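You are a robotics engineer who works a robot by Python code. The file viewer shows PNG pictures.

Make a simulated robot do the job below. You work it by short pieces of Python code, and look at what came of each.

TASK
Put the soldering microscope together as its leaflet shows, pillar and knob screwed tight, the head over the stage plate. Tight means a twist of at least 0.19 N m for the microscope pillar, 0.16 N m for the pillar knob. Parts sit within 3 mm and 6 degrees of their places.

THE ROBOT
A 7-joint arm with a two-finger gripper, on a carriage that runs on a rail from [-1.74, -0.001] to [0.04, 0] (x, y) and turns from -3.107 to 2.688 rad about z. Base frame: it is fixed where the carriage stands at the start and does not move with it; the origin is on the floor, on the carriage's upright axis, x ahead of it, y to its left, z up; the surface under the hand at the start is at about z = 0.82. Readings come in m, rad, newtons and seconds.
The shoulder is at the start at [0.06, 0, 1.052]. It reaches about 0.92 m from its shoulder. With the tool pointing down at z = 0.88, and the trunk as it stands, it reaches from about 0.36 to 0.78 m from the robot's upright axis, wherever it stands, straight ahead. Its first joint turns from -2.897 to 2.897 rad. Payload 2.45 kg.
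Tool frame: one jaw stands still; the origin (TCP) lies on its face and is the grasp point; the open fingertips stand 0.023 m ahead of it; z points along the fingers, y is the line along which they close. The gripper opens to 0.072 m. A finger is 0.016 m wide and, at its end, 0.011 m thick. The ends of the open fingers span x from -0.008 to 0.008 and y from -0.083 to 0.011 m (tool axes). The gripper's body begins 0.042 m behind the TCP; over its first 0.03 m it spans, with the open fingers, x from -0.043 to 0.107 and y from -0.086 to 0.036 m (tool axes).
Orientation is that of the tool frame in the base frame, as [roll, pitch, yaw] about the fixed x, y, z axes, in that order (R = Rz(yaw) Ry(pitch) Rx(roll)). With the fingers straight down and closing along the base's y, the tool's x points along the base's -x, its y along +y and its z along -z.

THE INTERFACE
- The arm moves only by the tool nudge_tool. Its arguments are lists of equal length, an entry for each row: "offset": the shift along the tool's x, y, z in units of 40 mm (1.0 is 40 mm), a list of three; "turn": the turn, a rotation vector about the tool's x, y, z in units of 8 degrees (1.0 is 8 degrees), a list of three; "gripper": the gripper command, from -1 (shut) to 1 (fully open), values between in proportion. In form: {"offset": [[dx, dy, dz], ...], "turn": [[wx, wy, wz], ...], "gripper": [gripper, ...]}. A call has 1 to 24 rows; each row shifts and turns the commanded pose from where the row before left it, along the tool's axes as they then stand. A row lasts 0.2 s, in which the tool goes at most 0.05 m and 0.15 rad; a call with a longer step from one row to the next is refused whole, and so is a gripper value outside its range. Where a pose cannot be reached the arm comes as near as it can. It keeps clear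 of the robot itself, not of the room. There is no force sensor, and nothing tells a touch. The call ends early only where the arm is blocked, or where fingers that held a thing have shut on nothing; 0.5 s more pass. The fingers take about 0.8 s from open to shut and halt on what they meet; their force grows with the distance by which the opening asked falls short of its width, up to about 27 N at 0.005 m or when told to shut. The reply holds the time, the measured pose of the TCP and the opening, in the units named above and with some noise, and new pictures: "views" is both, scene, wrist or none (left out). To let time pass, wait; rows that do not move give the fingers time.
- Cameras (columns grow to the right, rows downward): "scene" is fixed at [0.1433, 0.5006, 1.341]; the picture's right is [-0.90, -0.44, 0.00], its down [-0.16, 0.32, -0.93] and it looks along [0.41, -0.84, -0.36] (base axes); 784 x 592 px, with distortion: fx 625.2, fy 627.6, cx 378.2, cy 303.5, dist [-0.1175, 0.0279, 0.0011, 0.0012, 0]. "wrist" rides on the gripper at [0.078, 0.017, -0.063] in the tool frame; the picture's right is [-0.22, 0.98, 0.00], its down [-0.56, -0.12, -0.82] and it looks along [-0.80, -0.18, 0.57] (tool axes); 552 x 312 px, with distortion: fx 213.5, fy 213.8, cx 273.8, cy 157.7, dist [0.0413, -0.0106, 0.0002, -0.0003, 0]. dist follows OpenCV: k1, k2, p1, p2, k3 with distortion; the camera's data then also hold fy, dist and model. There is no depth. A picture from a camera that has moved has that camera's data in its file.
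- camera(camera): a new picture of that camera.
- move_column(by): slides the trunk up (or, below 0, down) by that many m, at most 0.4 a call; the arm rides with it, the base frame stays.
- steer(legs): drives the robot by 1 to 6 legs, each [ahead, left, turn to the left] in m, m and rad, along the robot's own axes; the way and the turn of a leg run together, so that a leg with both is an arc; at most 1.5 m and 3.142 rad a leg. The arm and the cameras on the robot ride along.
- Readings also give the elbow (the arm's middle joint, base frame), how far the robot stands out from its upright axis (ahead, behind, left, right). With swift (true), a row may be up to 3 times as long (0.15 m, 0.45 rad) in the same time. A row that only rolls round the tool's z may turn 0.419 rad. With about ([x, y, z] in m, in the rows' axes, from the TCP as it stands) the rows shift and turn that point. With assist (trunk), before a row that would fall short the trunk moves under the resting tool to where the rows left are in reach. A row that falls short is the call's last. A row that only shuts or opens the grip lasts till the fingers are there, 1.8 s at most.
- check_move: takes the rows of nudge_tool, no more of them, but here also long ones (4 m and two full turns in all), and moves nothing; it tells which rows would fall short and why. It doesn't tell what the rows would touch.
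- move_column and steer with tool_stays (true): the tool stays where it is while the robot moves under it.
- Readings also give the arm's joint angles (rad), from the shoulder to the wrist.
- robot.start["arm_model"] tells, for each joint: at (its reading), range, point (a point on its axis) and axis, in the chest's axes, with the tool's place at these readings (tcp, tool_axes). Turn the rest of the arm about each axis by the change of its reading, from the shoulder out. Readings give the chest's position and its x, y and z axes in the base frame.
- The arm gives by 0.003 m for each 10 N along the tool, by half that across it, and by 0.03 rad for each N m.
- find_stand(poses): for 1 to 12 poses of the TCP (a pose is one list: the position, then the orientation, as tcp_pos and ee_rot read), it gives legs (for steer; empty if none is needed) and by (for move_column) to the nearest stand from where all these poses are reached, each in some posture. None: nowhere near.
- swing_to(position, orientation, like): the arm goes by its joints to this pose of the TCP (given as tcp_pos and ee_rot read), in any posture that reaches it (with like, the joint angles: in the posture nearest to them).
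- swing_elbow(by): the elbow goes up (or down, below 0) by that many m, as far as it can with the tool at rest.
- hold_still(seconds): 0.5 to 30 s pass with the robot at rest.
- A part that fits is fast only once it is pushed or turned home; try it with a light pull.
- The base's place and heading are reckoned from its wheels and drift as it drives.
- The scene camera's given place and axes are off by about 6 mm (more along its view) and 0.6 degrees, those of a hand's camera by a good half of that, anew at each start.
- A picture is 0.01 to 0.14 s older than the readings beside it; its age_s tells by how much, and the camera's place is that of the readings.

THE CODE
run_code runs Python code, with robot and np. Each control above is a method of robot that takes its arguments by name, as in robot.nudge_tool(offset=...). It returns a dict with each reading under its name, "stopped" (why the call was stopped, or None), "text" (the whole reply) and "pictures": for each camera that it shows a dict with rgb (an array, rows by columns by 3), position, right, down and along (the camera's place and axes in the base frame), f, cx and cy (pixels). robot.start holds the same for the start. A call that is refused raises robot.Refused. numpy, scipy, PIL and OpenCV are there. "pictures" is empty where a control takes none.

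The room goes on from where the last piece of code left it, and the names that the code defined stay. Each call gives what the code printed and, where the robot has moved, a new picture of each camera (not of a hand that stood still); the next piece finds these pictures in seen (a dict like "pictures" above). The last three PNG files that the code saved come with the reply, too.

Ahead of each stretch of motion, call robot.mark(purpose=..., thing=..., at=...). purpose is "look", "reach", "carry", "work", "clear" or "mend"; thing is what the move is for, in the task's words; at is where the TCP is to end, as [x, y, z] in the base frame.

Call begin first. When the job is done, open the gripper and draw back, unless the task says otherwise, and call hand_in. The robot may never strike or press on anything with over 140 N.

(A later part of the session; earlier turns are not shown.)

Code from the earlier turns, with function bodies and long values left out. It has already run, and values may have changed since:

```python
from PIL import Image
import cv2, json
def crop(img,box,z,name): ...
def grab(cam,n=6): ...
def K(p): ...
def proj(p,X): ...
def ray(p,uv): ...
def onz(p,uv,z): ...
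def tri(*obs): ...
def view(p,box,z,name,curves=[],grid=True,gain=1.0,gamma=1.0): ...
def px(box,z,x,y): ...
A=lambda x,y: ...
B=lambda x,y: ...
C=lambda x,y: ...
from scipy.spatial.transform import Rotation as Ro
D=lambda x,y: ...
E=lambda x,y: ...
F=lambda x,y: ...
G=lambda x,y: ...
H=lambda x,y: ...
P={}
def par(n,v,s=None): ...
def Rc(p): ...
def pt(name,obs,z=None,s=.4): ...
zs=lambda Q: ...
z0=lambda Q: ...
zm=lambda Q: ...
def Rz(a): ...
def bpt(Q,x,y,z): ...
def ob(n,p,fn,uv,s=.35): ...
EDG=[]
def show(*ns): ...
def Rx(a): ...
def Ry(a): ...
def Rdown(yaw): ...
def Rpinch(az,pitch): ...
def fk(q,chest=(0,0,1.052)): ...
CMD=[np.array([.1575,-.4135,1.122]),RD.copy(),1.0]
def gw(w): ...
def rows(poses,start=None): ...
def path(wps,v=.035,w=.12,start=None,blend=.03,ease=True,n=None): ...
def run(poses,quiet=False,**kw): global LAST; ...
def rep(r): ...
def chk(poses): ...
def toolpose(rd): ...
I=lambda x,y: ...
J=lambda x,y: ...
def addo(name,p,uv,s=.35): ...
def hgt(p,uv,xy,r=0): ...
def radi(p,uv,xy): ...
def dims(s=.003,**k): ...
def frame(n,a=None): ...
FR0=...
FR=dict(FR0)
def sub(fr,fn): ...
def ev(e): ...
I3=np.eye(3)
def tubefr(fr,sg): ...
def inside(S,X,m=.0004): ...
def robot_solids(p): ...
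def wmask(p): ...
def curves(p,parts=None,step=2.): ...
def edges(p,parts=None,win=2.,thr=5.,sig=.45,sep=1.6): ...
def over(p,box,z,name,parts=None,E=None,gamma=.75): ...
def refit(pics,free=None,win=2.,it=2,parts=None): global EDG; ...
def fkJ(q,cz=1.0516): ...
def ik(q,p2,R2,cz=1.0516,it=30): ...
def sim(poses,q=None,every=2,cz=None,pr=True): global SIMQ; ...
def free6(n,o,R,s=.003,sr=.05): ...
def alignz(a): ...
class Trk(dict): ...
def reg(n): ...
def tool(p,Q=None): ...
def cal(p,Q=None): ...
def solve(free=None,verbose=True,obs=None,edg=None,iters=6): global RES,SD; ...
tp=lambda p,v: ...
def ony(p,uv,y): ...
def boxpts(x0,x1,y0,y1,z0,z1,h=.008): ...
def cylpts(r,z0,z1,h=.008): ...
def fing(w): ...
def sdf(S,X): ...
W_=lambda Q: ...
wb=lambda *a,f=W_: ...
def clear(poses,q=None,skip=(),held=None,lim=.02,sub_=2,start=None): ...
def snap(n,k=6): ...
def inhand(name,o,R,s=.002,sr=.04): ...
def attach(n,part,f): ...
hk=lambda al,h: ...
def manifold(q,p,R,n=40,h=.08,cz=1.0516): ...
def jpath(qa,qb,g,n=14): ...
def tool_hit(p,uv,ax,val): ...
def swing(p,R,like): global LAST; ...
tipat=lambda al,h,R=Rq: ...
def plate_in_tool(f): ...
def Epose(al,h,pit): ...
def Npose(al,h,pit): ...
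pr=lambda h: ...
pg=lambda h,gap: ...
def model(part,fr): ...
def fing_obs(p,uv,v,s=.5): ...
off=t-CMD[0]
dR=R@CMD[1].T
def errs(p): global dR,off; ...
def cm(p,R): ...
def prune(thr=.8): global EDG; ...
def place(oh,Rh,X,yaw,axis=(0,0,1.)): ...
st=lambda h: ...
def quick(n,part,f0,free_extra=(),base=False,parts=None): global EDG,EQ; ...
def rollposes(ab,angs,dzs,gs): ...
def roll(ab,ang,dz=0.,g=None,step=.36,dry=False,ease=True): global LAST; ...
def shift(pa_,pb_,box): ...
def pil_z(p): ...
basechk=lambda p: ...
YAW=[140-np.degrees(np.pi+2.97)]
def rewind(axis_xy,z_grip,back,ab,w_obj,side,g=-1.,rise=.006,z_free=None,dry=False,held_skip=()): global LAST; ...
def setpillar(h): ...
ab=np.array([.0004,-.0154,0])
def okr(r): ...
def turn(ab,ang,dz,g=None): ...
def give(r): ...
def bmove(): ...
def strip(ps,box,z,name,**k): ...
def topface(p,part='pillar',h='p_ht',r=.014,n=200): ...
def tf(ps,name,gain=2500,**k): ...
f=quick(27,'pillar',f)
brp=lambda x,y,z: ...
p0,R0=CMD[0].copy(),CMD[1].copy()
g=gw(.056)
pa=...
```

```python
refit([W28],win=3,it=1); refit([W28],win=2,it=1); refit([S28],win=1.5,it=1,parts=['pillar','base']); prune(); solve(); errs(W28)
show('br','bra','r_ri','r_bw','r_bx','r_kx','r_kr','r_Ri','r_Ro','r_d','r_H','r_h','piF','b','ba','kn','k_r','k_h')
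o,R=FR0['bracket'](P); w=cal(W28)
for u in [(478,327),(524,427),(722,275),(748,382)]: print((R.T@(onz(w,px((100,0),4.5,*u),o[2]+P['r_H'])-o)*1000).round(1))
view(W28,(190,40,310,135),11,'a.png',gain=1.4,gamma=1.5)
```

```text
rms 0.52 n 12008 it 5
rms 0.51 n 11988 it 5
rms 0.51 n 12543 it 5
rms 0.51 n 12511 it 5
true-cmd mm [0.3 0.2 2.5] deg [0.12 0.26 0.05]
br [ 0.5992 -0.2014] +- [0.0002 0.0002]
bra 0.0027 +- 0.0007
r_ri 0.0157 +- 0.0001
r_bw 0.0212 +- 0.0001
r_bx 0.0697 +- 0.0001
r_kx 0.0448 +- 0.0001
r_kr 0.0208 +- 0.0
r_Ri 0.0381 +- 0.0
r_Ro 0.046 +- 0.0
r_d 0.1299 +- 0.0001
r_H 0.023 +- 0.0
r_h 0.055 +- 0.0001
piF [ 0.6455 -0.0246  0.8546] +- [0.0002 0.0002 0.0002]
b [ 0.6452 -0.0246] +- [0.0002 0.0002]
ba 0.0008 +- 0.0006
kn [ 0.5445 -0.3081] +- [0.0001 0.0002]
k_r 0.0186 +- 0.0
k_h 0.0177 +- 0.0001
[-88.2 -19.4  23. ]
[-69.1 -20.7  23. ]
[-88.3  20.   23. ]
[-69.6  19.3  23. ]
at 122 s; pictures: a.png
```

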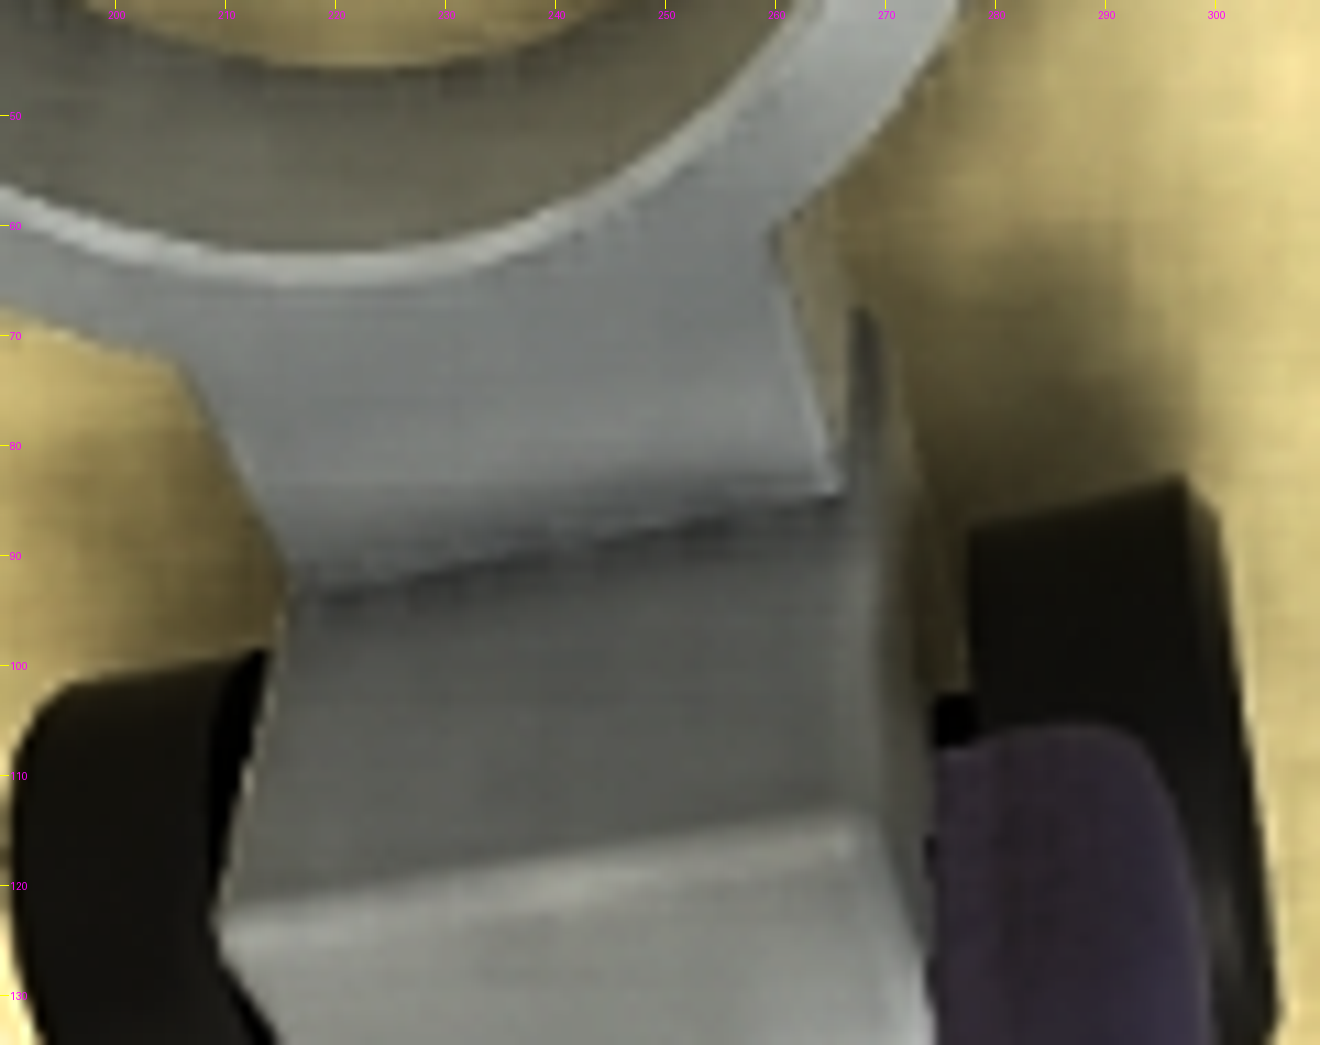

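```python
_model5=model
def model(part,fr):
    C,S=_model5(part,fr)
    if part=='bracket':
        S[3]=('b',fr,[ev(x) for x in (-.090,-.06,-.0195,.0195,0,'r_H')]); C=[c for c in C if 'r_kr' not in c[3]]
    return C,S
Rb=Rdown(np.degrees(float(P['bra'])))
pa=path([cm(brp(-.0789,.025,.028),Rb)],v=.02); pa+=[(*cm(brp(-.0789,.021,.0265),Rb),gw(.052)),(*cm(brp(-.0789,.019,.0265),Rb),gw(.048))]; clear(pa); pa.append((*pa[-1][:2],-1.))
run(pa); o,R=FR['bracket'](P); snap(29); t,Rt=tool(W29); FR['bracket']=None
f=quick(29,'bracket',lambda Q:(Rt.T@(o-t),Rt.T@R)); print(f(P)[1])
over(W29,(100,0,420,230),4.5,'a.png',E=EQ)
```

```text
clear: fing-bracket -1mm@6, fing-table 1mm@5, body-bracket 11mm@5
t 124.3 cmd [ 0.52   -0.1827  0.8443] meas-cmd mm [ 0.2 -0.8  1.7] rot deg [-0.03 -0.03  0.39] open 0.0397 q [0.421, 0.813, 0.059, 1.885, -0.229, 0.511, -0.431] elbow [0.3551, -0.1264, 1.3019] chest z 1.0522
fk-cmd mm [0.1 0.2 1.6] cam resid world mm [ 2.5 -0.1  0.3]
true-cmd mm [ 0.7 -0.7  1.8] deg [0.04 0.22 0.44]
bracket in hand [-77.8 -19.3  25.2] [-0.004  0.005 -1.   ] world [ 0.5987 -0.202   0.821 ] [0.003 0.006 1.   ]
[[-1.     -0.0063 -0.0039]
 [-0.0063  1.      0.005 ]
 [ 0.0039  0.005  -1.    ]]
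at 124 s; pictures: scene, wrist, a.png
```

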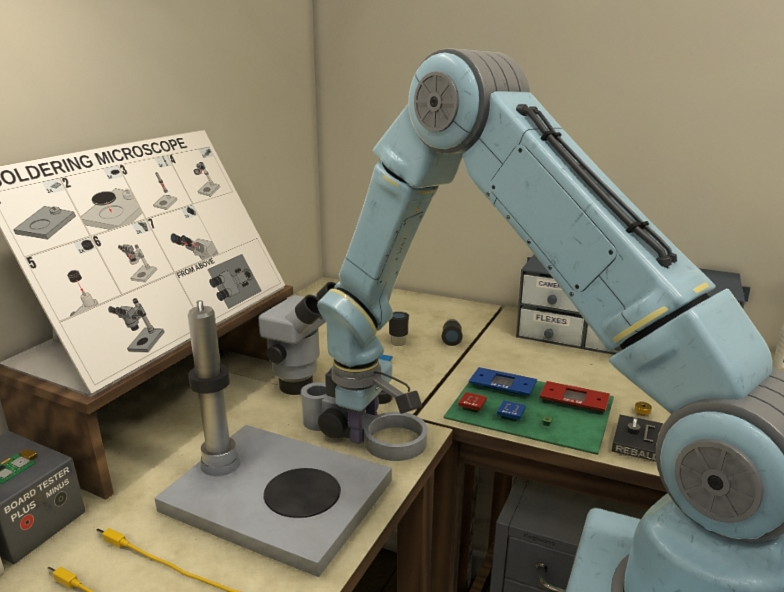

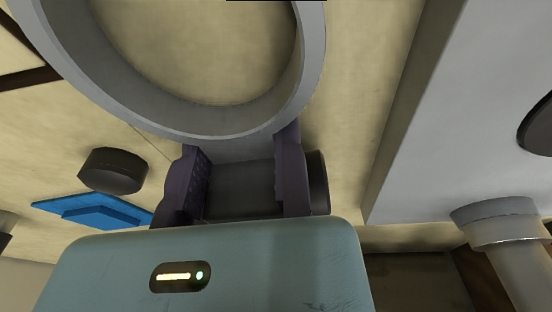

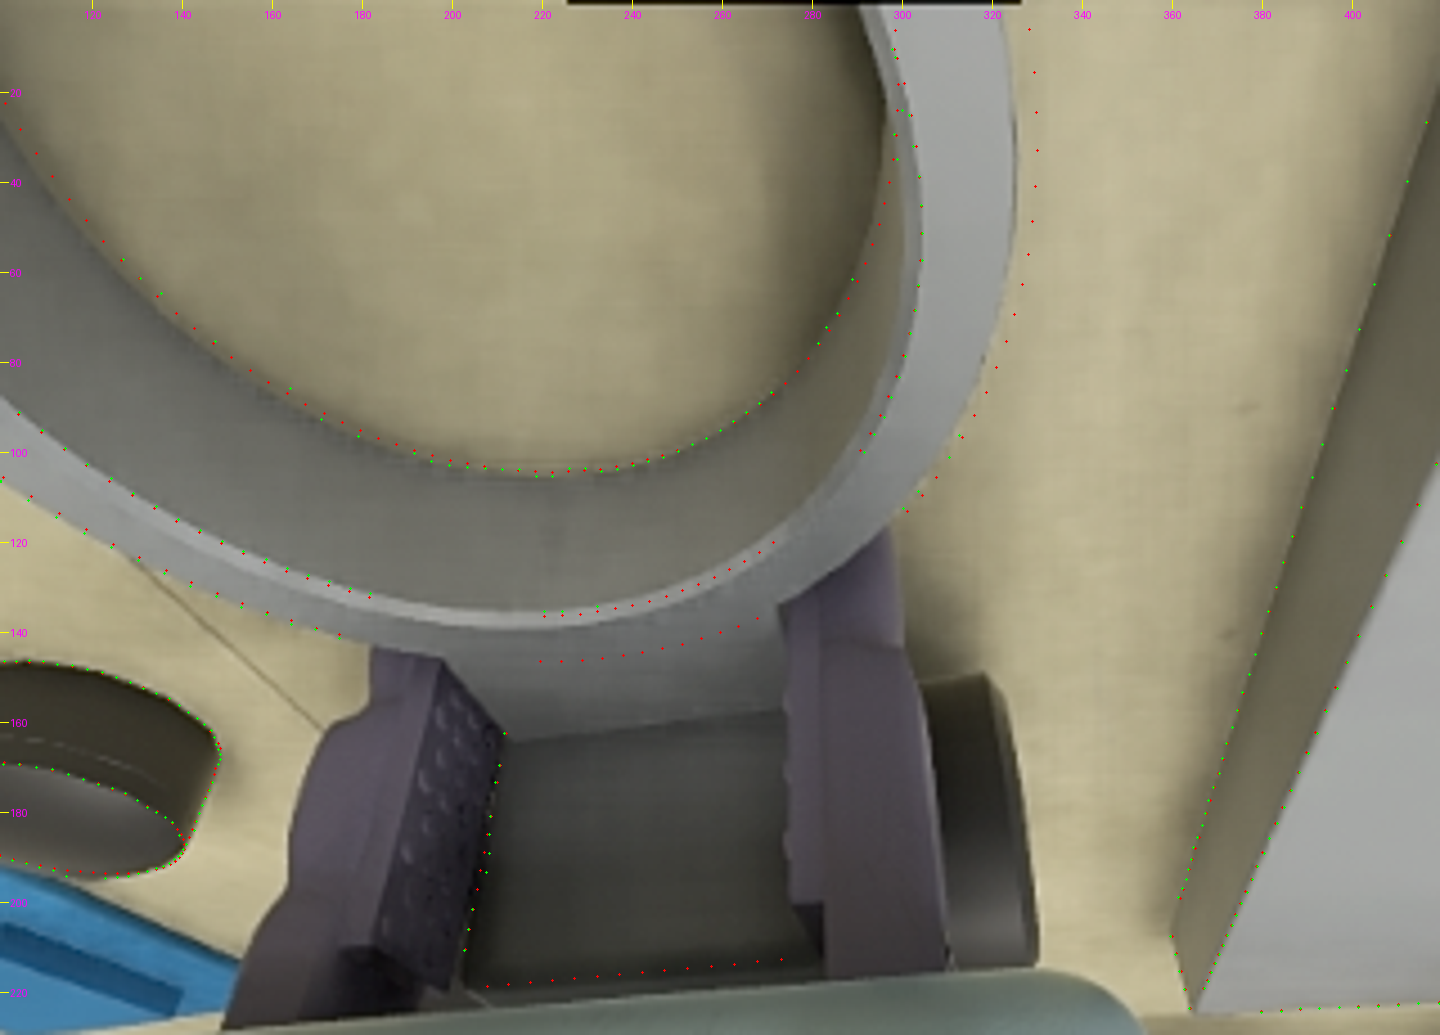

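```python
_model6=model
def model(part,fr):
    C,S=_model6(part,fr)
    if part=='bracket':
        f=sub(fr,lambda Q:([-Q['r_d'],0,0],I3)); C=[c for c in C if not c[3].endswith('cir r_Ri r_H') and not (NOBLK and 'line' in c[3])]
        C+=[('c',f,[ev('r_Ri'),ev('r_H-r_c')],'ring ch low'),('c',f,[ev('r_Ri+r_c'),ev('r_H')],'ring ch top')]
    return C,S
dims(r_c=.001); NOBLK=False
EDG=[e for e in EDG if not e[0].endswith('cir r_Ri r_H')]
par('br2',P['br'].copy(),.001); par('bra2',float(P['bra'])+.005,.005)
for p in (S29,W29): p['fr']['bracket']=frame('br2','bra2')
refit([W28],win=1.5,it=1); NOBLK=True; refit([W29],win=4,it=1); refit([W29],win=2,it=2); NOBLK=False; refit([S29],win=1.5,it=1,parts=['bracket'])
show('br','br2','bra2','r_Ri','r_Ro','r_c','r_H','r_d','w_t','T29'); errs(W29)
o,R=W29['fr']['bracket'](P); t,Rt=tool(W29); oh,Rh=Rt.T@(o-t),Rt.T@R; print(oh,Rh)
over(W29,(20,0,420,230),3.6,'a.png',E=EDG)
held=oh+np.r_[cylpts(.025,0,.055),cylpts(.046,0,.023)+[-.13,0,0],boxpts(-.066,-.024,-.044,.044,.009,.05)]@Rh.T
pl=lambda h:P['piF']+[0,0,h]
tg=cm(*place(oh,Rh,pl(.231),0))
pa=path([(CMD[0]+[-.002,.005,.06],),(CMD[0]+[0,.05,.22],),(tg[0]+[-.01,-.04,.014],tg[1]),tg],v=.035,blend=.04); sim(pa,every=20); clear(pa,held=held,lim=.03)
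```

```text
rms 0.49 n 12102 it 5
rms 0.51 n 12722 it 5
rms 0.50 n 12687 it 5
rms 0.50 n 12689 it 5
rms 0.49 n 12912 it 5
br [ 0.5992 -0.2012] +- [0.0001 0.0002]
br2 [ 0.5994 -0.2026] +- [0.0002 0.0002]
bra2 0.0089 +- 0.0015
r_Ri 0.0385 +- 0.0
r_Ro 0.046 +- 0.0
r_c 0.0012 +- 0.0
r_H 0.0234 +- 0.0
r_d 0.1299 +- 0.0001
w_t [-0.0012 -0.0022 -0.0091] +- [0.0002 0.0002 0.0002]
T29 [ 0.0005 -0.0003 -0.0001  0.0001  0.0024 -0.0003] +- [0.0002 0.0002 0.0001 0.0005 0.0006 0.0005]
true-cmd mm [ 0.6 -0.6  1.6] deg [0.02 0.11 0.41]
[-0.0785 -0.0199  0.0258] [[-1.     -0.0001 -0.0026]
 [-0.0001  1.     -0.0018]
 [ 0.0026 -0.0018 -1.    ]]
0 [ 0.42  0.78  0.06  1.9  -0.23  0.54 -0.43] step 0.04 elbow [ 0.35 -0.12  1.31]  
11 [ 0.1   0.42  0.13  1.63 -0.42  1.28 -0.3 ] step 0.04 elbow [ 0.26 -0.02  1.41]  
max step 0.10, margin 0.66
clear: held-table 7mm@0, held-pillar 7mm@11, fing-table 10mm@0, held-head 28mm@3
at 124 s; pictures: a.png
```

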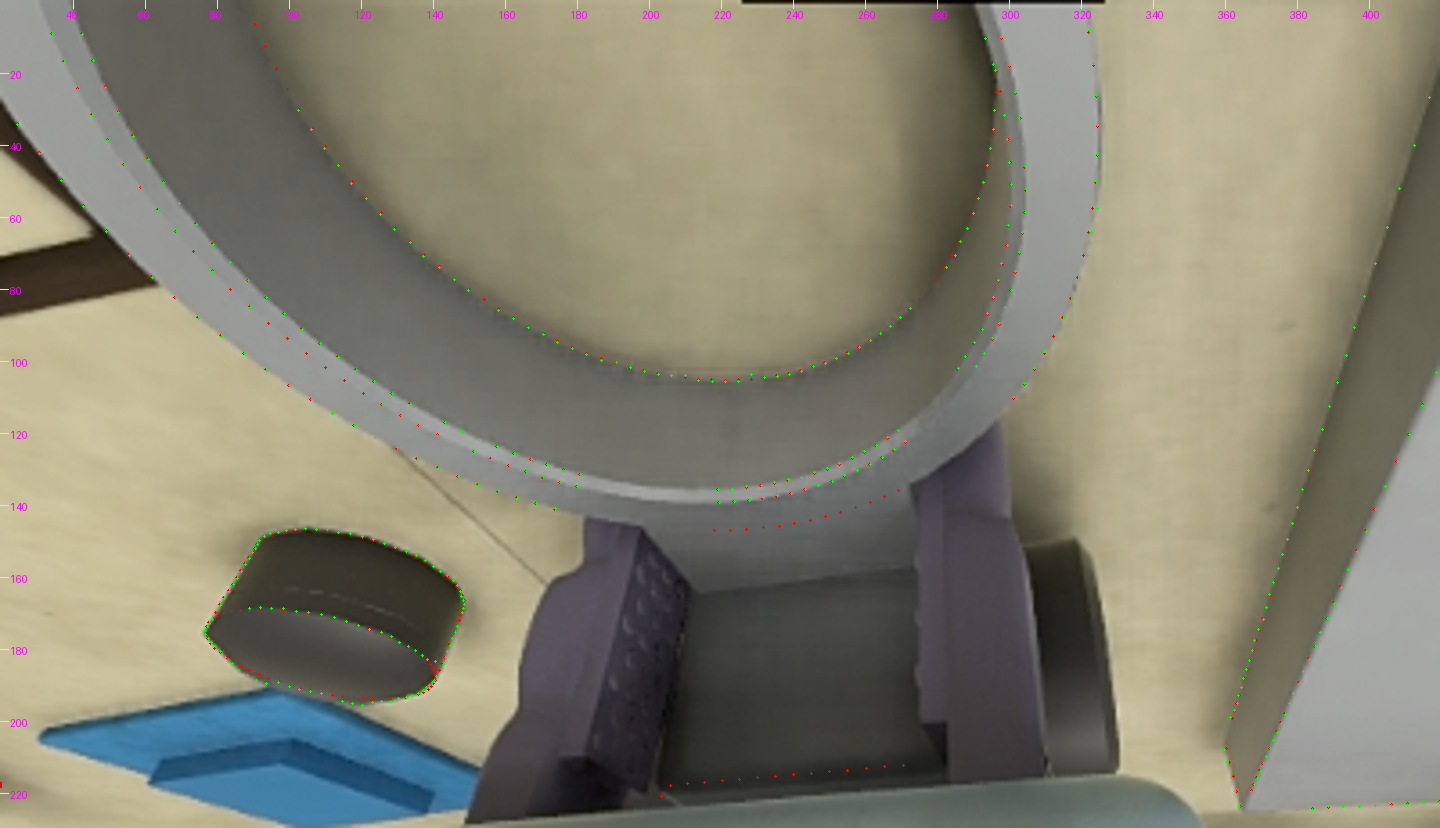

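```python
robot.mark(purpose='carry',thing='focus bracket',at=place(oh,Rh,pl(float(P['p_c1'])),0)[0].tolist()); run(pa); snap(30)
f=inhand('brH',oh,Rh,.001,.02); attach(30,'bracket',f)
NOBLK=True; refit([W30],win=3,it=1); refit([W30],win=2,it=1); NOBLK=False; refit([S30],win=2,it=2,parts=['bracket','pillar']); prune(); solve(); errs(W30)
print(f(P)); o,R=W30['fr']['bracket'](P); print((o-pl(0))*1000,R); show('brH_o','brH_a')
over(W30,(20,0,420,230),3.6,'a.png',E=EDG); over(S30,(160,220,340,350),8,'b.png',E=EDG)
```

```text
t 127.2 cmd [ 0.5662 -0.004   1.1095] meas-cmd mm [ 0.4 -0.2  1. ] rot deg [0.09 0.2  0.32] open 0.0397 q [0.119, 0.424, 0.157, 1.623, -0.433, 1.293, -0.302] elbow [0.2613, -0.018, 1.4083] chest z 1.0517
fk-cmd mm [0.4 1.3 2.1] cam resid world mm [ 2.  -0.1 -2.4]
rms 0.50 n 13426 it 5
rms 0.50 n 13421 it 5
rms 0.50 n 14007 it 5
rms 0.50 n 13997 it 5
rms 0.50 n 13976 it 5
true-cmd mm [0.7 0.6 1.5] deg [0.12 0.17 0.32]
(array([-0.0787, -0.0201,  0.0262]), array([[-1.    , -0.0021, -0.0067],
       [-0.0021,  1.    , -0.0005],
       [ 0.0067, -0.0005, -1.    ]]))
[  0.2056   0.9006 230.3892] [[ 1.      0.0037  0.0051]
 [-0.0037  1.     -0.0005]
 [-0.0051  0.0005  1.    ]]
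brH_o [-0.0787 -0.0201  0.0262] +- [0.0002 0.0002 0.0002]
brH_a [-0.0013  0.0041 -0.002 ] +- [0.0012 0.0011 0.0014]
at 127 s; pictures: scene, wrist, a.png, b.png
```

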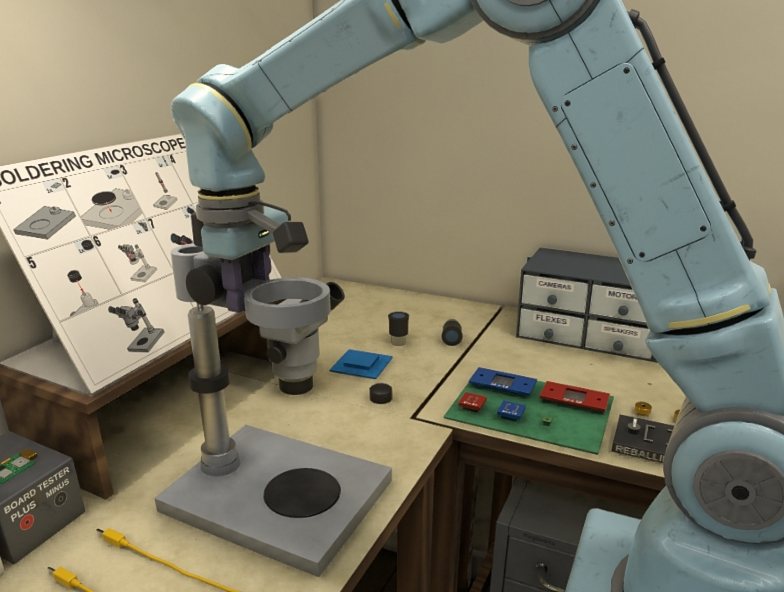

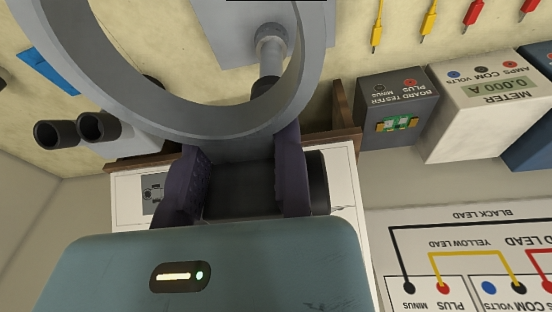

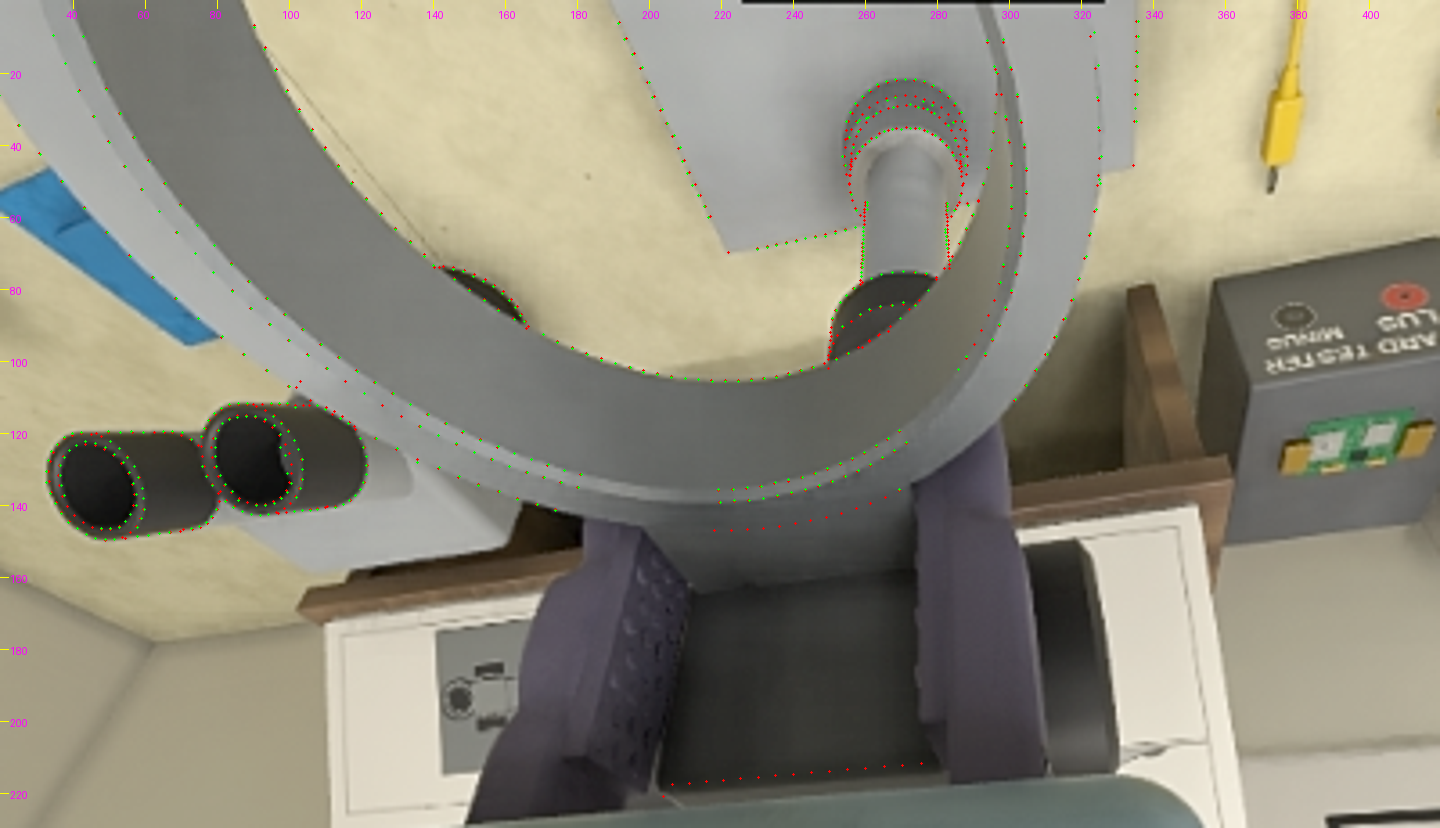

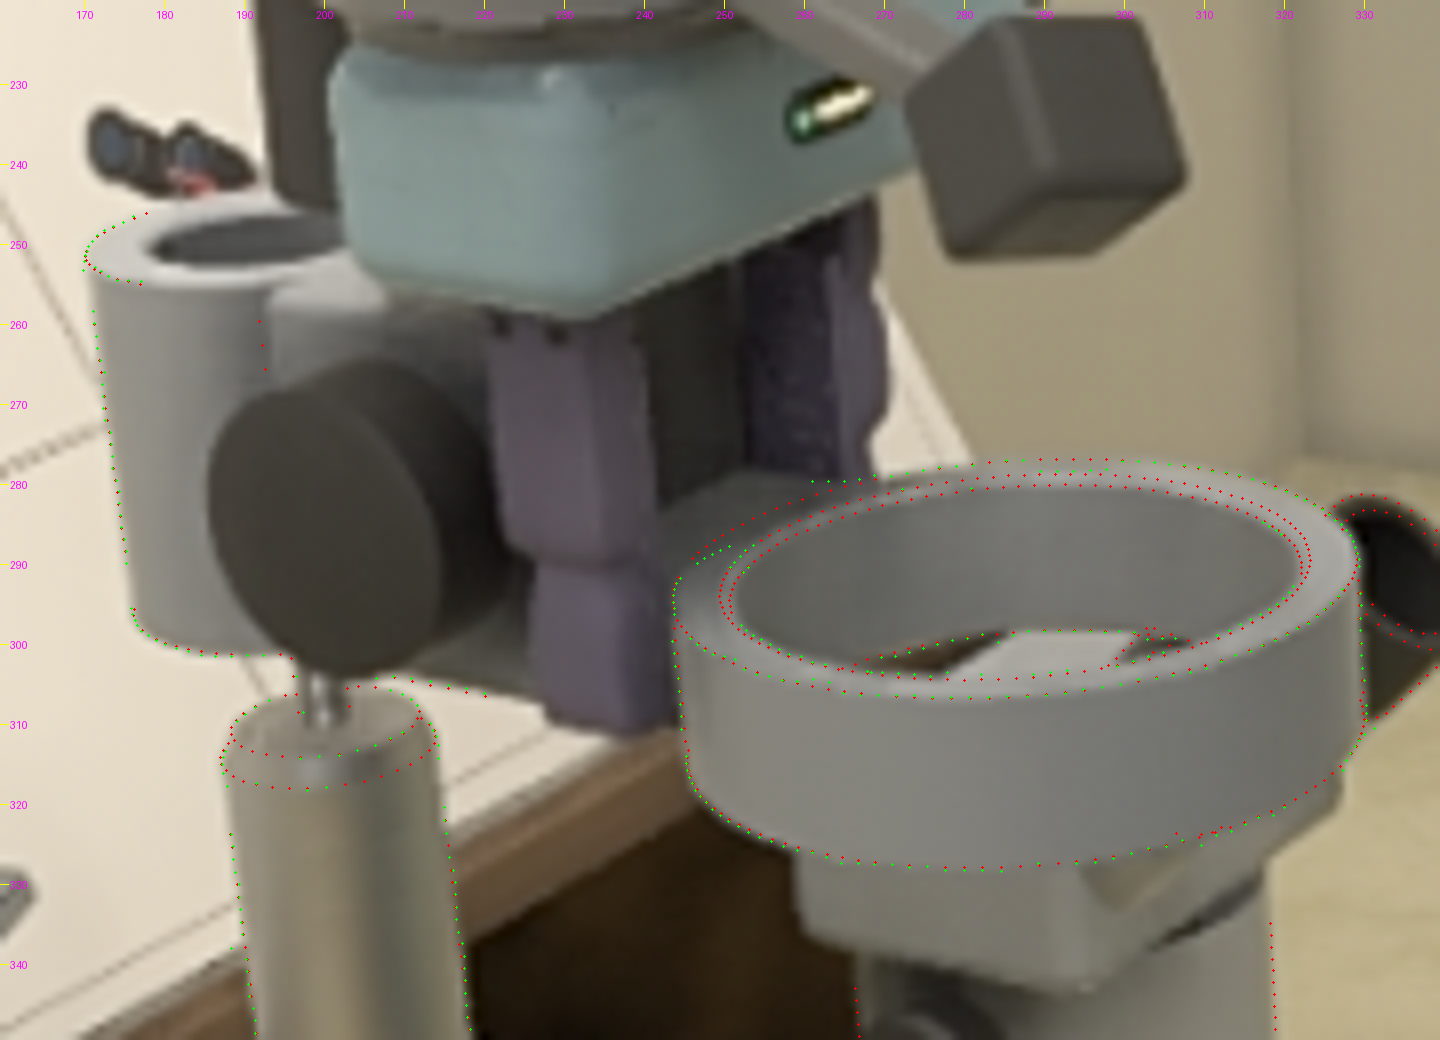

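```python
oh,Rh=f(P)
def placeR(oh,Rh,X,Rw): R=Rw@Rh.T; return np.array(X)-R@oh,R
def dev(r):
    t,R=toolpose(r); e=(t-CMD[0]-off)*1000; a=np.degrees(Ro.from_matrix(R@(dR@CMD[1]).T).as_rotvec()); print('  dev mm',e.round(1),'deg',a.round(2)); return e,a
Rw=Rz(float(P['ba'])); at=lambda h:cm(*placeR(oh,Rh,pl(h),Rw)); hc=float(P['p_c1'])
r=run([(*at(h),-1.) for h in (.224,.216,.211,.207,.203,.199)]); e,a=dev(r)
if e[2]<2.5:
    r=run(path([at(.175)],v=.008)); e,a=dev(r)
if e[2]<2.5:
    r=run(path([at(hc+.004)],v=.012)+[(*at(hc+.001),-1.),(*at(hc-.0015),-1.)]); e,a=dev(r)
snap(31); NOBLK=True; f=quick(31,'bracket',f); o,R=W31['fr']['bracket'](P); print((o-pl(hc))*1000,R)
over(S31,(160,280,340,410),8,'b.png',E=EQ)
```

```text
t 128.9 cmd [ 0.5658 -0.0053  1.0777] meas-cmd mm [1.1 1.6 1.3] rot deg [-0.   -0.25  0.15] open 0.0397 q [0.12, 0.449, 0.154, 1.688, -0.403, 1.171, -0.258] elbow [0.2713, -0.0187, 1.3962] chest z 1.0517
  dev mm [-0.1  0.6  0. ] deg [-0.12 -0.39 -0.16]
t 130.1 cmd [ 0.5658 -0.0053  1.0537] meas-cmd mm [0.6 0.8 0.9] rot deg [-0.11  0.04  0.21] open 0.0397 q [0.117, 0.478, 0.15, 1.723, -0.386, 1.1, -0.23] elbow [0.279, -0.019, 1.3938] chest z 1.0517
  dev mm [-0.5  0.2 -0.5] deg [-0.17 -0.1  -0.14]
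t 131.8 cmd [ 0.5658 -0.0053  1.003 ] meas-cmd mm [0.6 0.8 2. ] rot deg [-0.12  0.04  0.33] open 0.0397 q [0.112, 0.543, 0.141, 1.78, -0.358, 0.953, -0.175] elbow [0.3008, -0.0215, 1.3805] chest z 1.0518
  dev mm [-0.3 -0.3  1.2] deg [-0.22 -0.13 -0.02]
fk-cmd mm [ 0.3 -0.2  3.4] cam resid world mm [ 1.6  1.2 -2.2]
true-cmd mm [0.7 0.  3.1] deg [-0.05  0.04  0.37]
bracket in hand [-78.7 -19.7  26.2] [-0.006  0.    -1.   ] world [ 0.6455 -0.0247  0.9806] [-0.003  0.004  1.   ]
[ 0.0473 -0.1112  0.3738] [[ 1.     -0.0061 -0.0028]
 [ 0.0061  1.      0.0036]
 [ 0.0028 -0.0036  1.    ]]
at 132 s; pictures: scene, wrist, b.png
```

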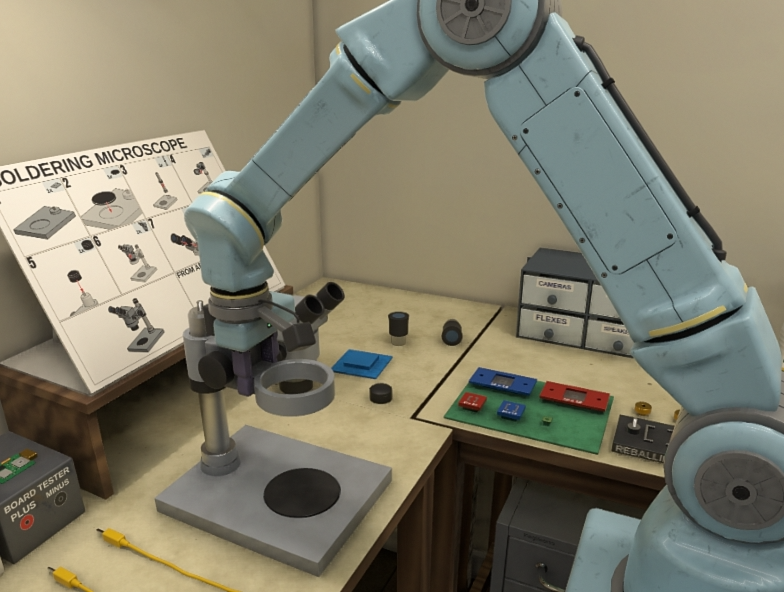

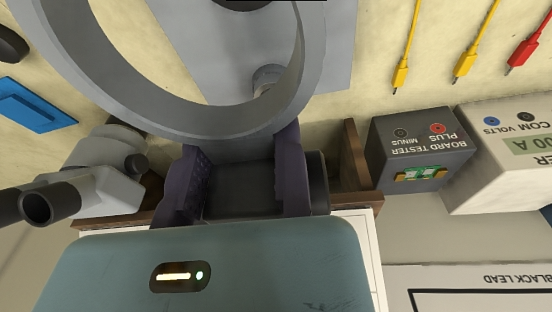

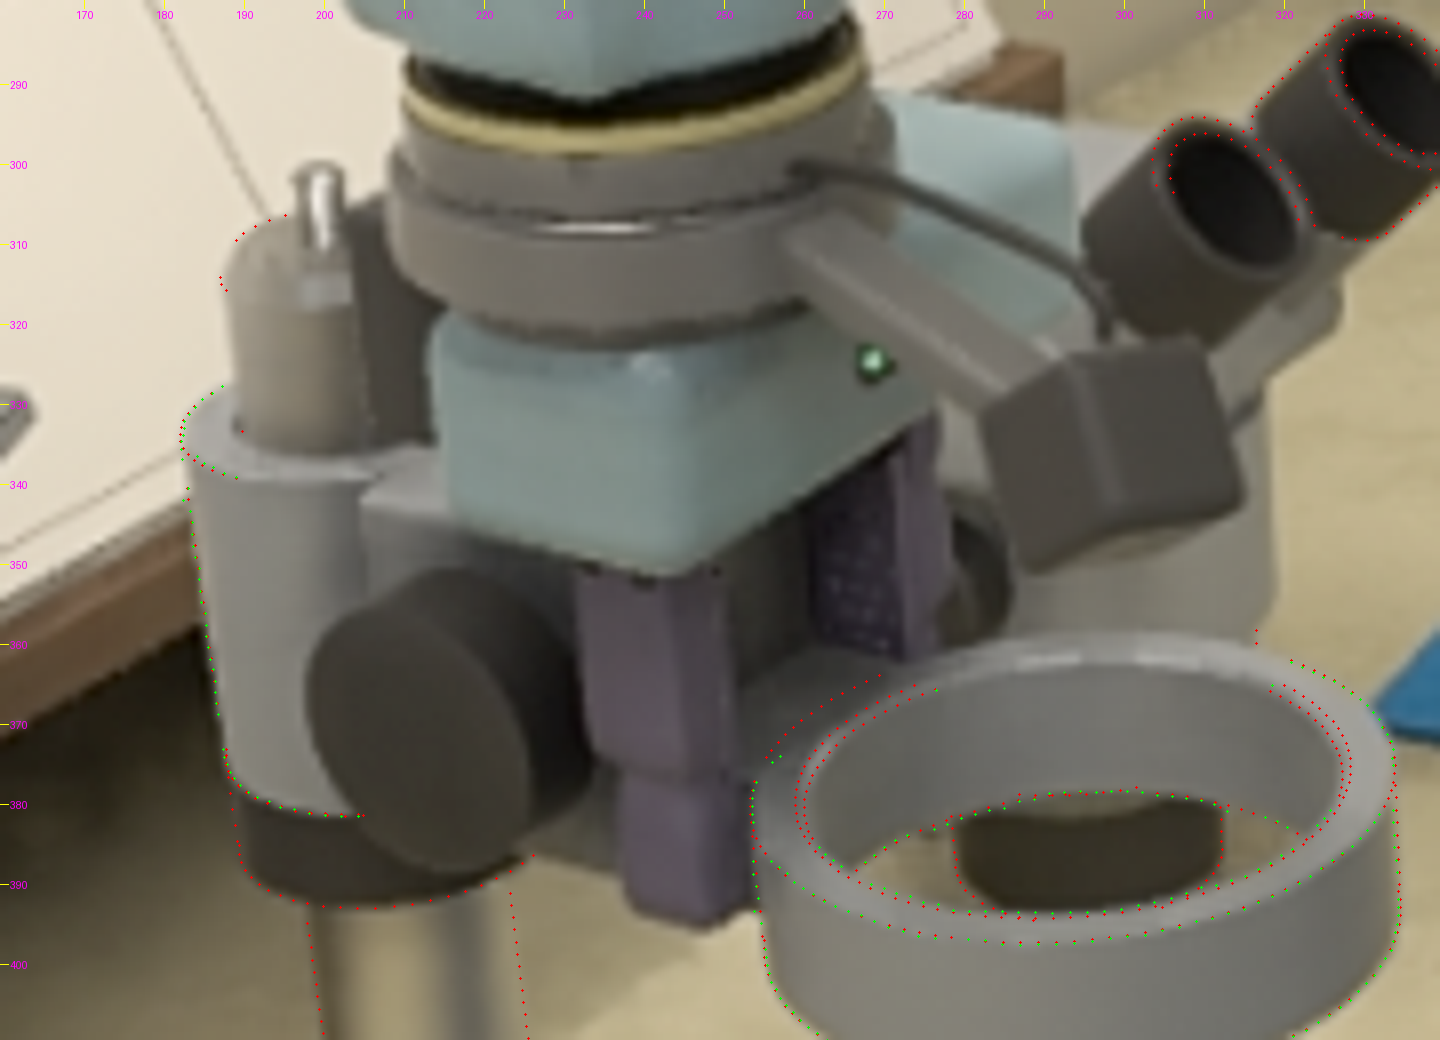

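```python
ims=[]
for p in (W3,W4,W29):
    c=cal(p); n=400; g=np.linspace(-.026,.026,n); U,V=np.meshgrid(g,-g); row=[]
    for h in (0,float(P['k_h'])):
        X=np.stack([P['kn'][0]+U.ravel(),P['kn'][1]+V.ravel(),np.full(n*n,P['zt']+h)],1); uv=proj(c,X).astype(np.float32)
        im=cv2.remap(p['rgb'],uv[:,0].reshape(n,n),uv[:,1].reshape(n,n),cv2.INTER_CUBIC); im=(255*(im/255)**.6).astype(np.uint8); row.append(im)
        E=[e for e in edges(p,['knob'],3) if e[0].endswith('cir k_r '+('0' if h==0 else 'k_h'))]
        for e in E:
            Y=np.array([onz(c,u,P['zt']+h)[:2]-P['kn'] for u in e[3]]); th=np.arctan2(Y[:,1],Y[:,0]); rr=np.hypot(*Y.T); res=[]
            for N in (10,12,14,16):
                A_=np.stack([th*0+1,np.cos(th),np.sin(th),np.cos(2*th),np.sin(2*th),np.cos(N*th),np.sin(N*th)],1); x=np.linalg.lstsq(A_,rr,rcond=None)[0]; res.append((N,round(np.hypot(*x[-2:])*1000,2),round(np.degrees(np.arctan2(x[-1],x[-2]))/N,1)))
            print(p['n'],h,len(th),[tuple(map(float,r_)) for r_ in res])
    ims.append(np.vstack(row))
Image.fromarray(np.hstack(ims)).save('a.png')
view(W9,(335,130,405,200),12,'b.png',gamma=.6)
```

```text
3 0 30 [(10.0, 0.06, 8.6), (12.0, 0.26, -13.4), (14.0, 0.02, -3.2), (16.0, 0.01, -10.9)]
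3 0.017695967241943243 53 [(10.0, 0.01, -12.4), (12.0, 0.25, -12.9), (14.0, 0.02, -6.6), (16.0, 0.01, -4.0)]
4 0 39 [(10.0, 0.04, 9.3), (12.0, 0.24, -12.9), (14.0, 0.06, -6.6), (16.0, 0.01, 4.9)]
4 0.017695967241943243 74 [(10.0, 0.08, -7.8), (12.0, 0.16, -11.7), (14.0, 0.07, -1.9), (16.0, 0.06, 2.0)]
29 0 32 [(10.0, 0.06, 4.4), (12.0, 0.14, -13.1), (14.0, 0.02, -3.2), (16.0, 0.03, -4.4)]
29 0.017695967241943243 57 [(10.0, 0.31, -1.3), (12.0, 0.24, -14.0), (14.0, 0.17, -4.1), (16.0, 0.15, 5.8)]
at 132 s; pictures: a.png, b.png
```

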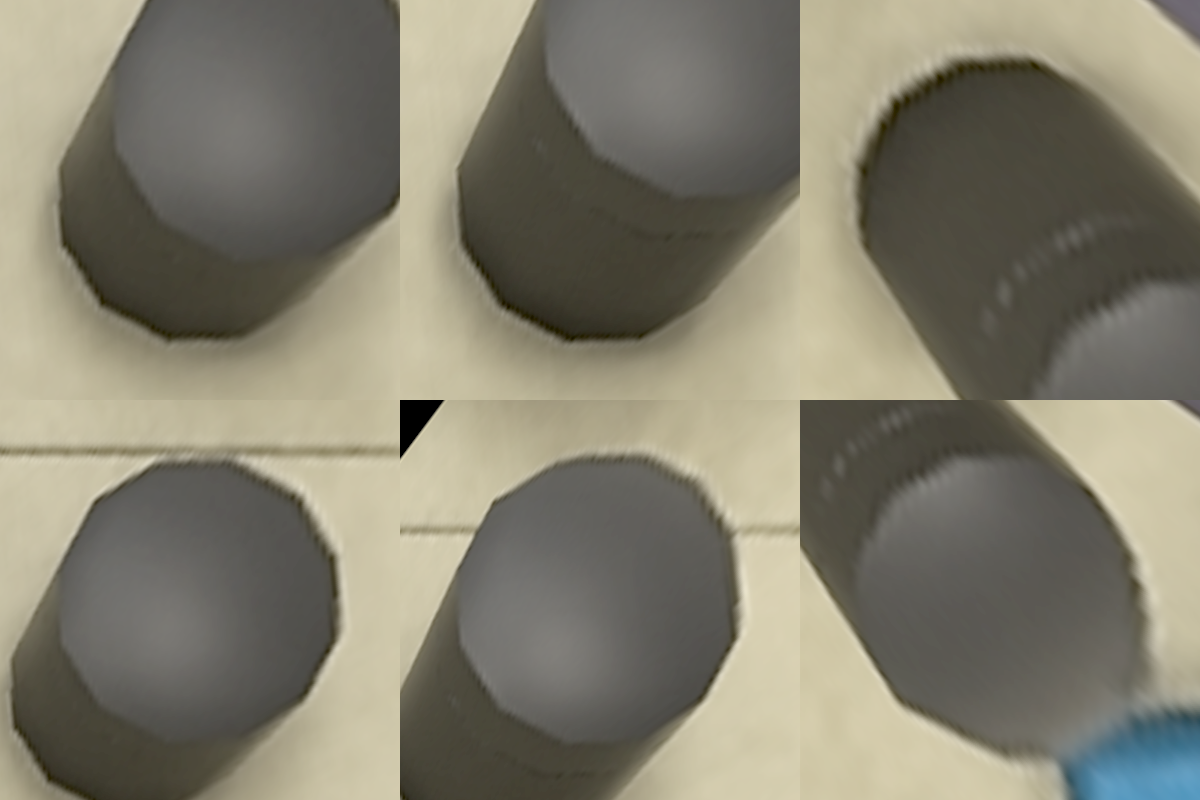

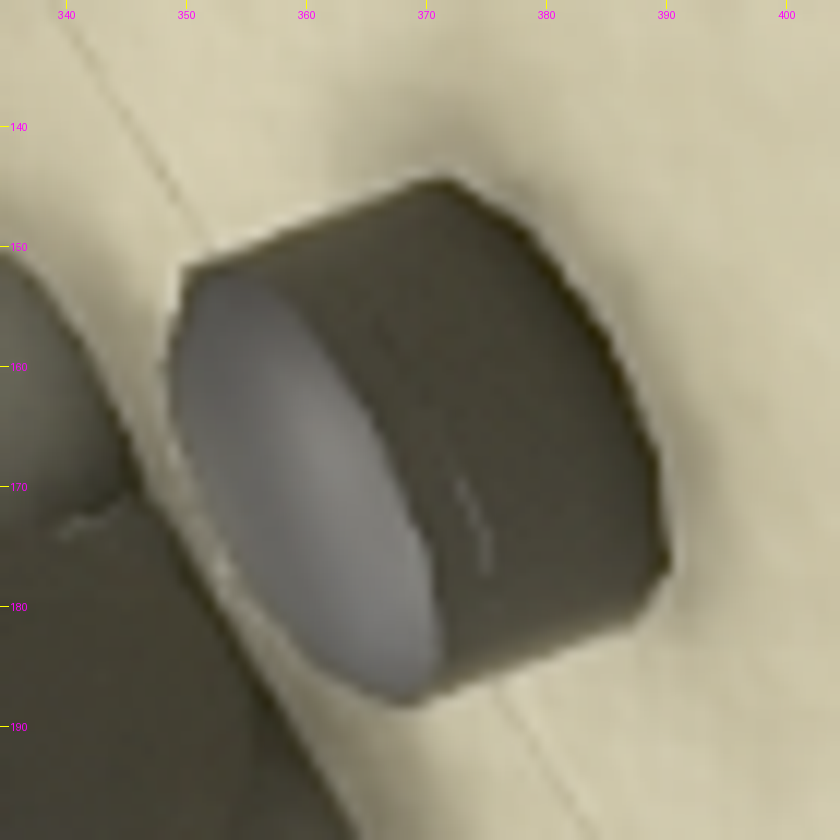

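```python
o,R=W31['fr']['bracket'](P); FR['bracket']=free6('brF',o,R,.001,.02); NOBLK=False
p0,R0=CMD[0].copy(),CMD[1].copy(); g=gw(.052)
p_a=[(p0-[0,0,.002],R0,-1.),(p0-[0,0,.002],R0,-1.),(p0+[0,0,.001],R0,-1.),(p0+[0,0,.001],R0,g)]
Rk=Rdown(62); kg=lambda h,gap:np.r_[P['kn'],P['zt']+h]+Rk@[0,.0184-.0003+gap,0]
p_b=path([(p0+[0,.005,.006],),(p0+[-.002,.005,.05],),(p0+[-.025,-.04,.085],),([.51,-.2,1.02],Rdown(40)),cm(kg(.11,.007)-[.008,0,0],Rk),cm(kg(.055,.007),Rk)],start=p_a[-1],v=.04,blend=.03)
sim(p_a+p_b,every=30); clear(p_b,start=p_a[-1],sub_=4,lim=.03)
```

```text
0 [ 0.11  0.55  0.14  1.79 -0.35  0.93 -0.16] step 0.02 elbow [ 0.3  -0.02  1.38]  
18 [ 0.74  0.86  0.26  1.68 -0.52  0.75 -1.58] step 0.04 elbow [ 0.31 -0.22  1.29]  
max step 0.15, margin 0.74
clear: fing-bracket 1mm@0, body-head 10mm@13, fing-knob 13mm@14, body-bracket 15mm@0, body-pillar 21mm@0, fing-table 29mm@14, arm-head 58mm@14
at 132 s; pictures: none, as the robot has not moved
```

```python
Rk=Rdown(32)
p_b=path([(p0+[0,.005,.006],),(p0+[-.002,.005,.05],),(p0+[-.025,-.04,.085],),([.52,-.2,1.02],Rdown(20)),cm(kg(.11,.007),Rk),cm(kg(.055,.007),Rk)],start=p_a[-1],v=.04,blend=.03)
sim(p_a+p_b,every=30); clear(p_b,start=p_a[-1],sub_=4,lim=.03)
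r=run(p_a[:2]); dev(r)
robot.mark(purpose='reach',thing='pillar knob',at=kg(.026,0).tolist()); run(p_a[2:]+p_b); snap(32)
refit([W32],win=3,it=1,parts=['knob','head','e1','e2','base']); refit([W32],win=2,it=1,parts=['knob','head','e1','e2','base']); refit([S32],win=2,it=2,parts=['bracket','pillar']); errs(W32); show('kn','k_h'); o,R=FR['bracket'](P); print((o-pl(hc))*1000,R)
over(W32,(100,0,420,230),4.5,'a.png',E=EDG); over(S32,(160,280,350,430),7,'b.png',E=EDG)
```

```text
0 [ 0.11  0.55  0.14  1.79 -0.35  0.93 -0.16] step 0.02 elbow [ 0.3  -0.02  1.38]  
16 [ 0.66  0.85  0.17  1.67 -0.41  0.74 -1.12] step 0.04 elbow [ 0.32 -0.2   1.29]  
max step 0.13, margin 0.77
clear: fing-bracket 1mm@0, fing-knob 13mm@12, body-bracket 15mm@0, body-pillar 21mm@0, body-head 26mm@10, fing-table 29mm@12, arm-head 52mm@12
t 132.3 cmd [ 0.5658 -0.0053  1.001 ] meas-cmd mm [0.6 0.8 3.9] rot deg [-0.12  0.04  0.33] open 0.0397 q [0.112, 0.545, 0.141, 1.78, -0.358, 0.951, -0.173] elbow [0.3005, -0.022, 1.3779] chest z 1.0518
  dev mm [-0.2  0.2  1.1] deg [-0.05  0.01 -0.1 ]
t 136.0 cmd [ 0.5305 -0.2867  0.8722] meas-cmd mm [-0.  -0.8  1.4] rot deg [ 0.15 -0.11 -0.02] open 0.0515 q [0.675, 0.85, 0.19, 1.663, -0.426, 0.754, -1.112] elbow [0.3201, -0.2033, 1.2928] chest z 1.0518
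fk-cmd mm [-0.3 -0.6  2.4] cam resid world mm [ 1.3  2.1 -1. ]
rms 0.50 n 14338 it 5
rms 0.50 n 14336 it 2
rms 0.50 n 14883 it 5
rms 0.50 n 14883 it 5
true-cmd mm [ 0.2 -1.   2. ] deg [ 0.12 -0.06  0.09]
kn [ 0.5444 -0.3079] +- [0.0001 0.0001]
k_h 0.0177 +- 0.0
[ 0.9162 -0.443   0.1934] [[ 0.9998 -0.0182 -0.0087]
 [ 0.0182  0.9998 -0.0001]
 [ 0.0087 -0.      1.    ]]
at 136 s; pictures: scene, wrist, a.png, b.png
```

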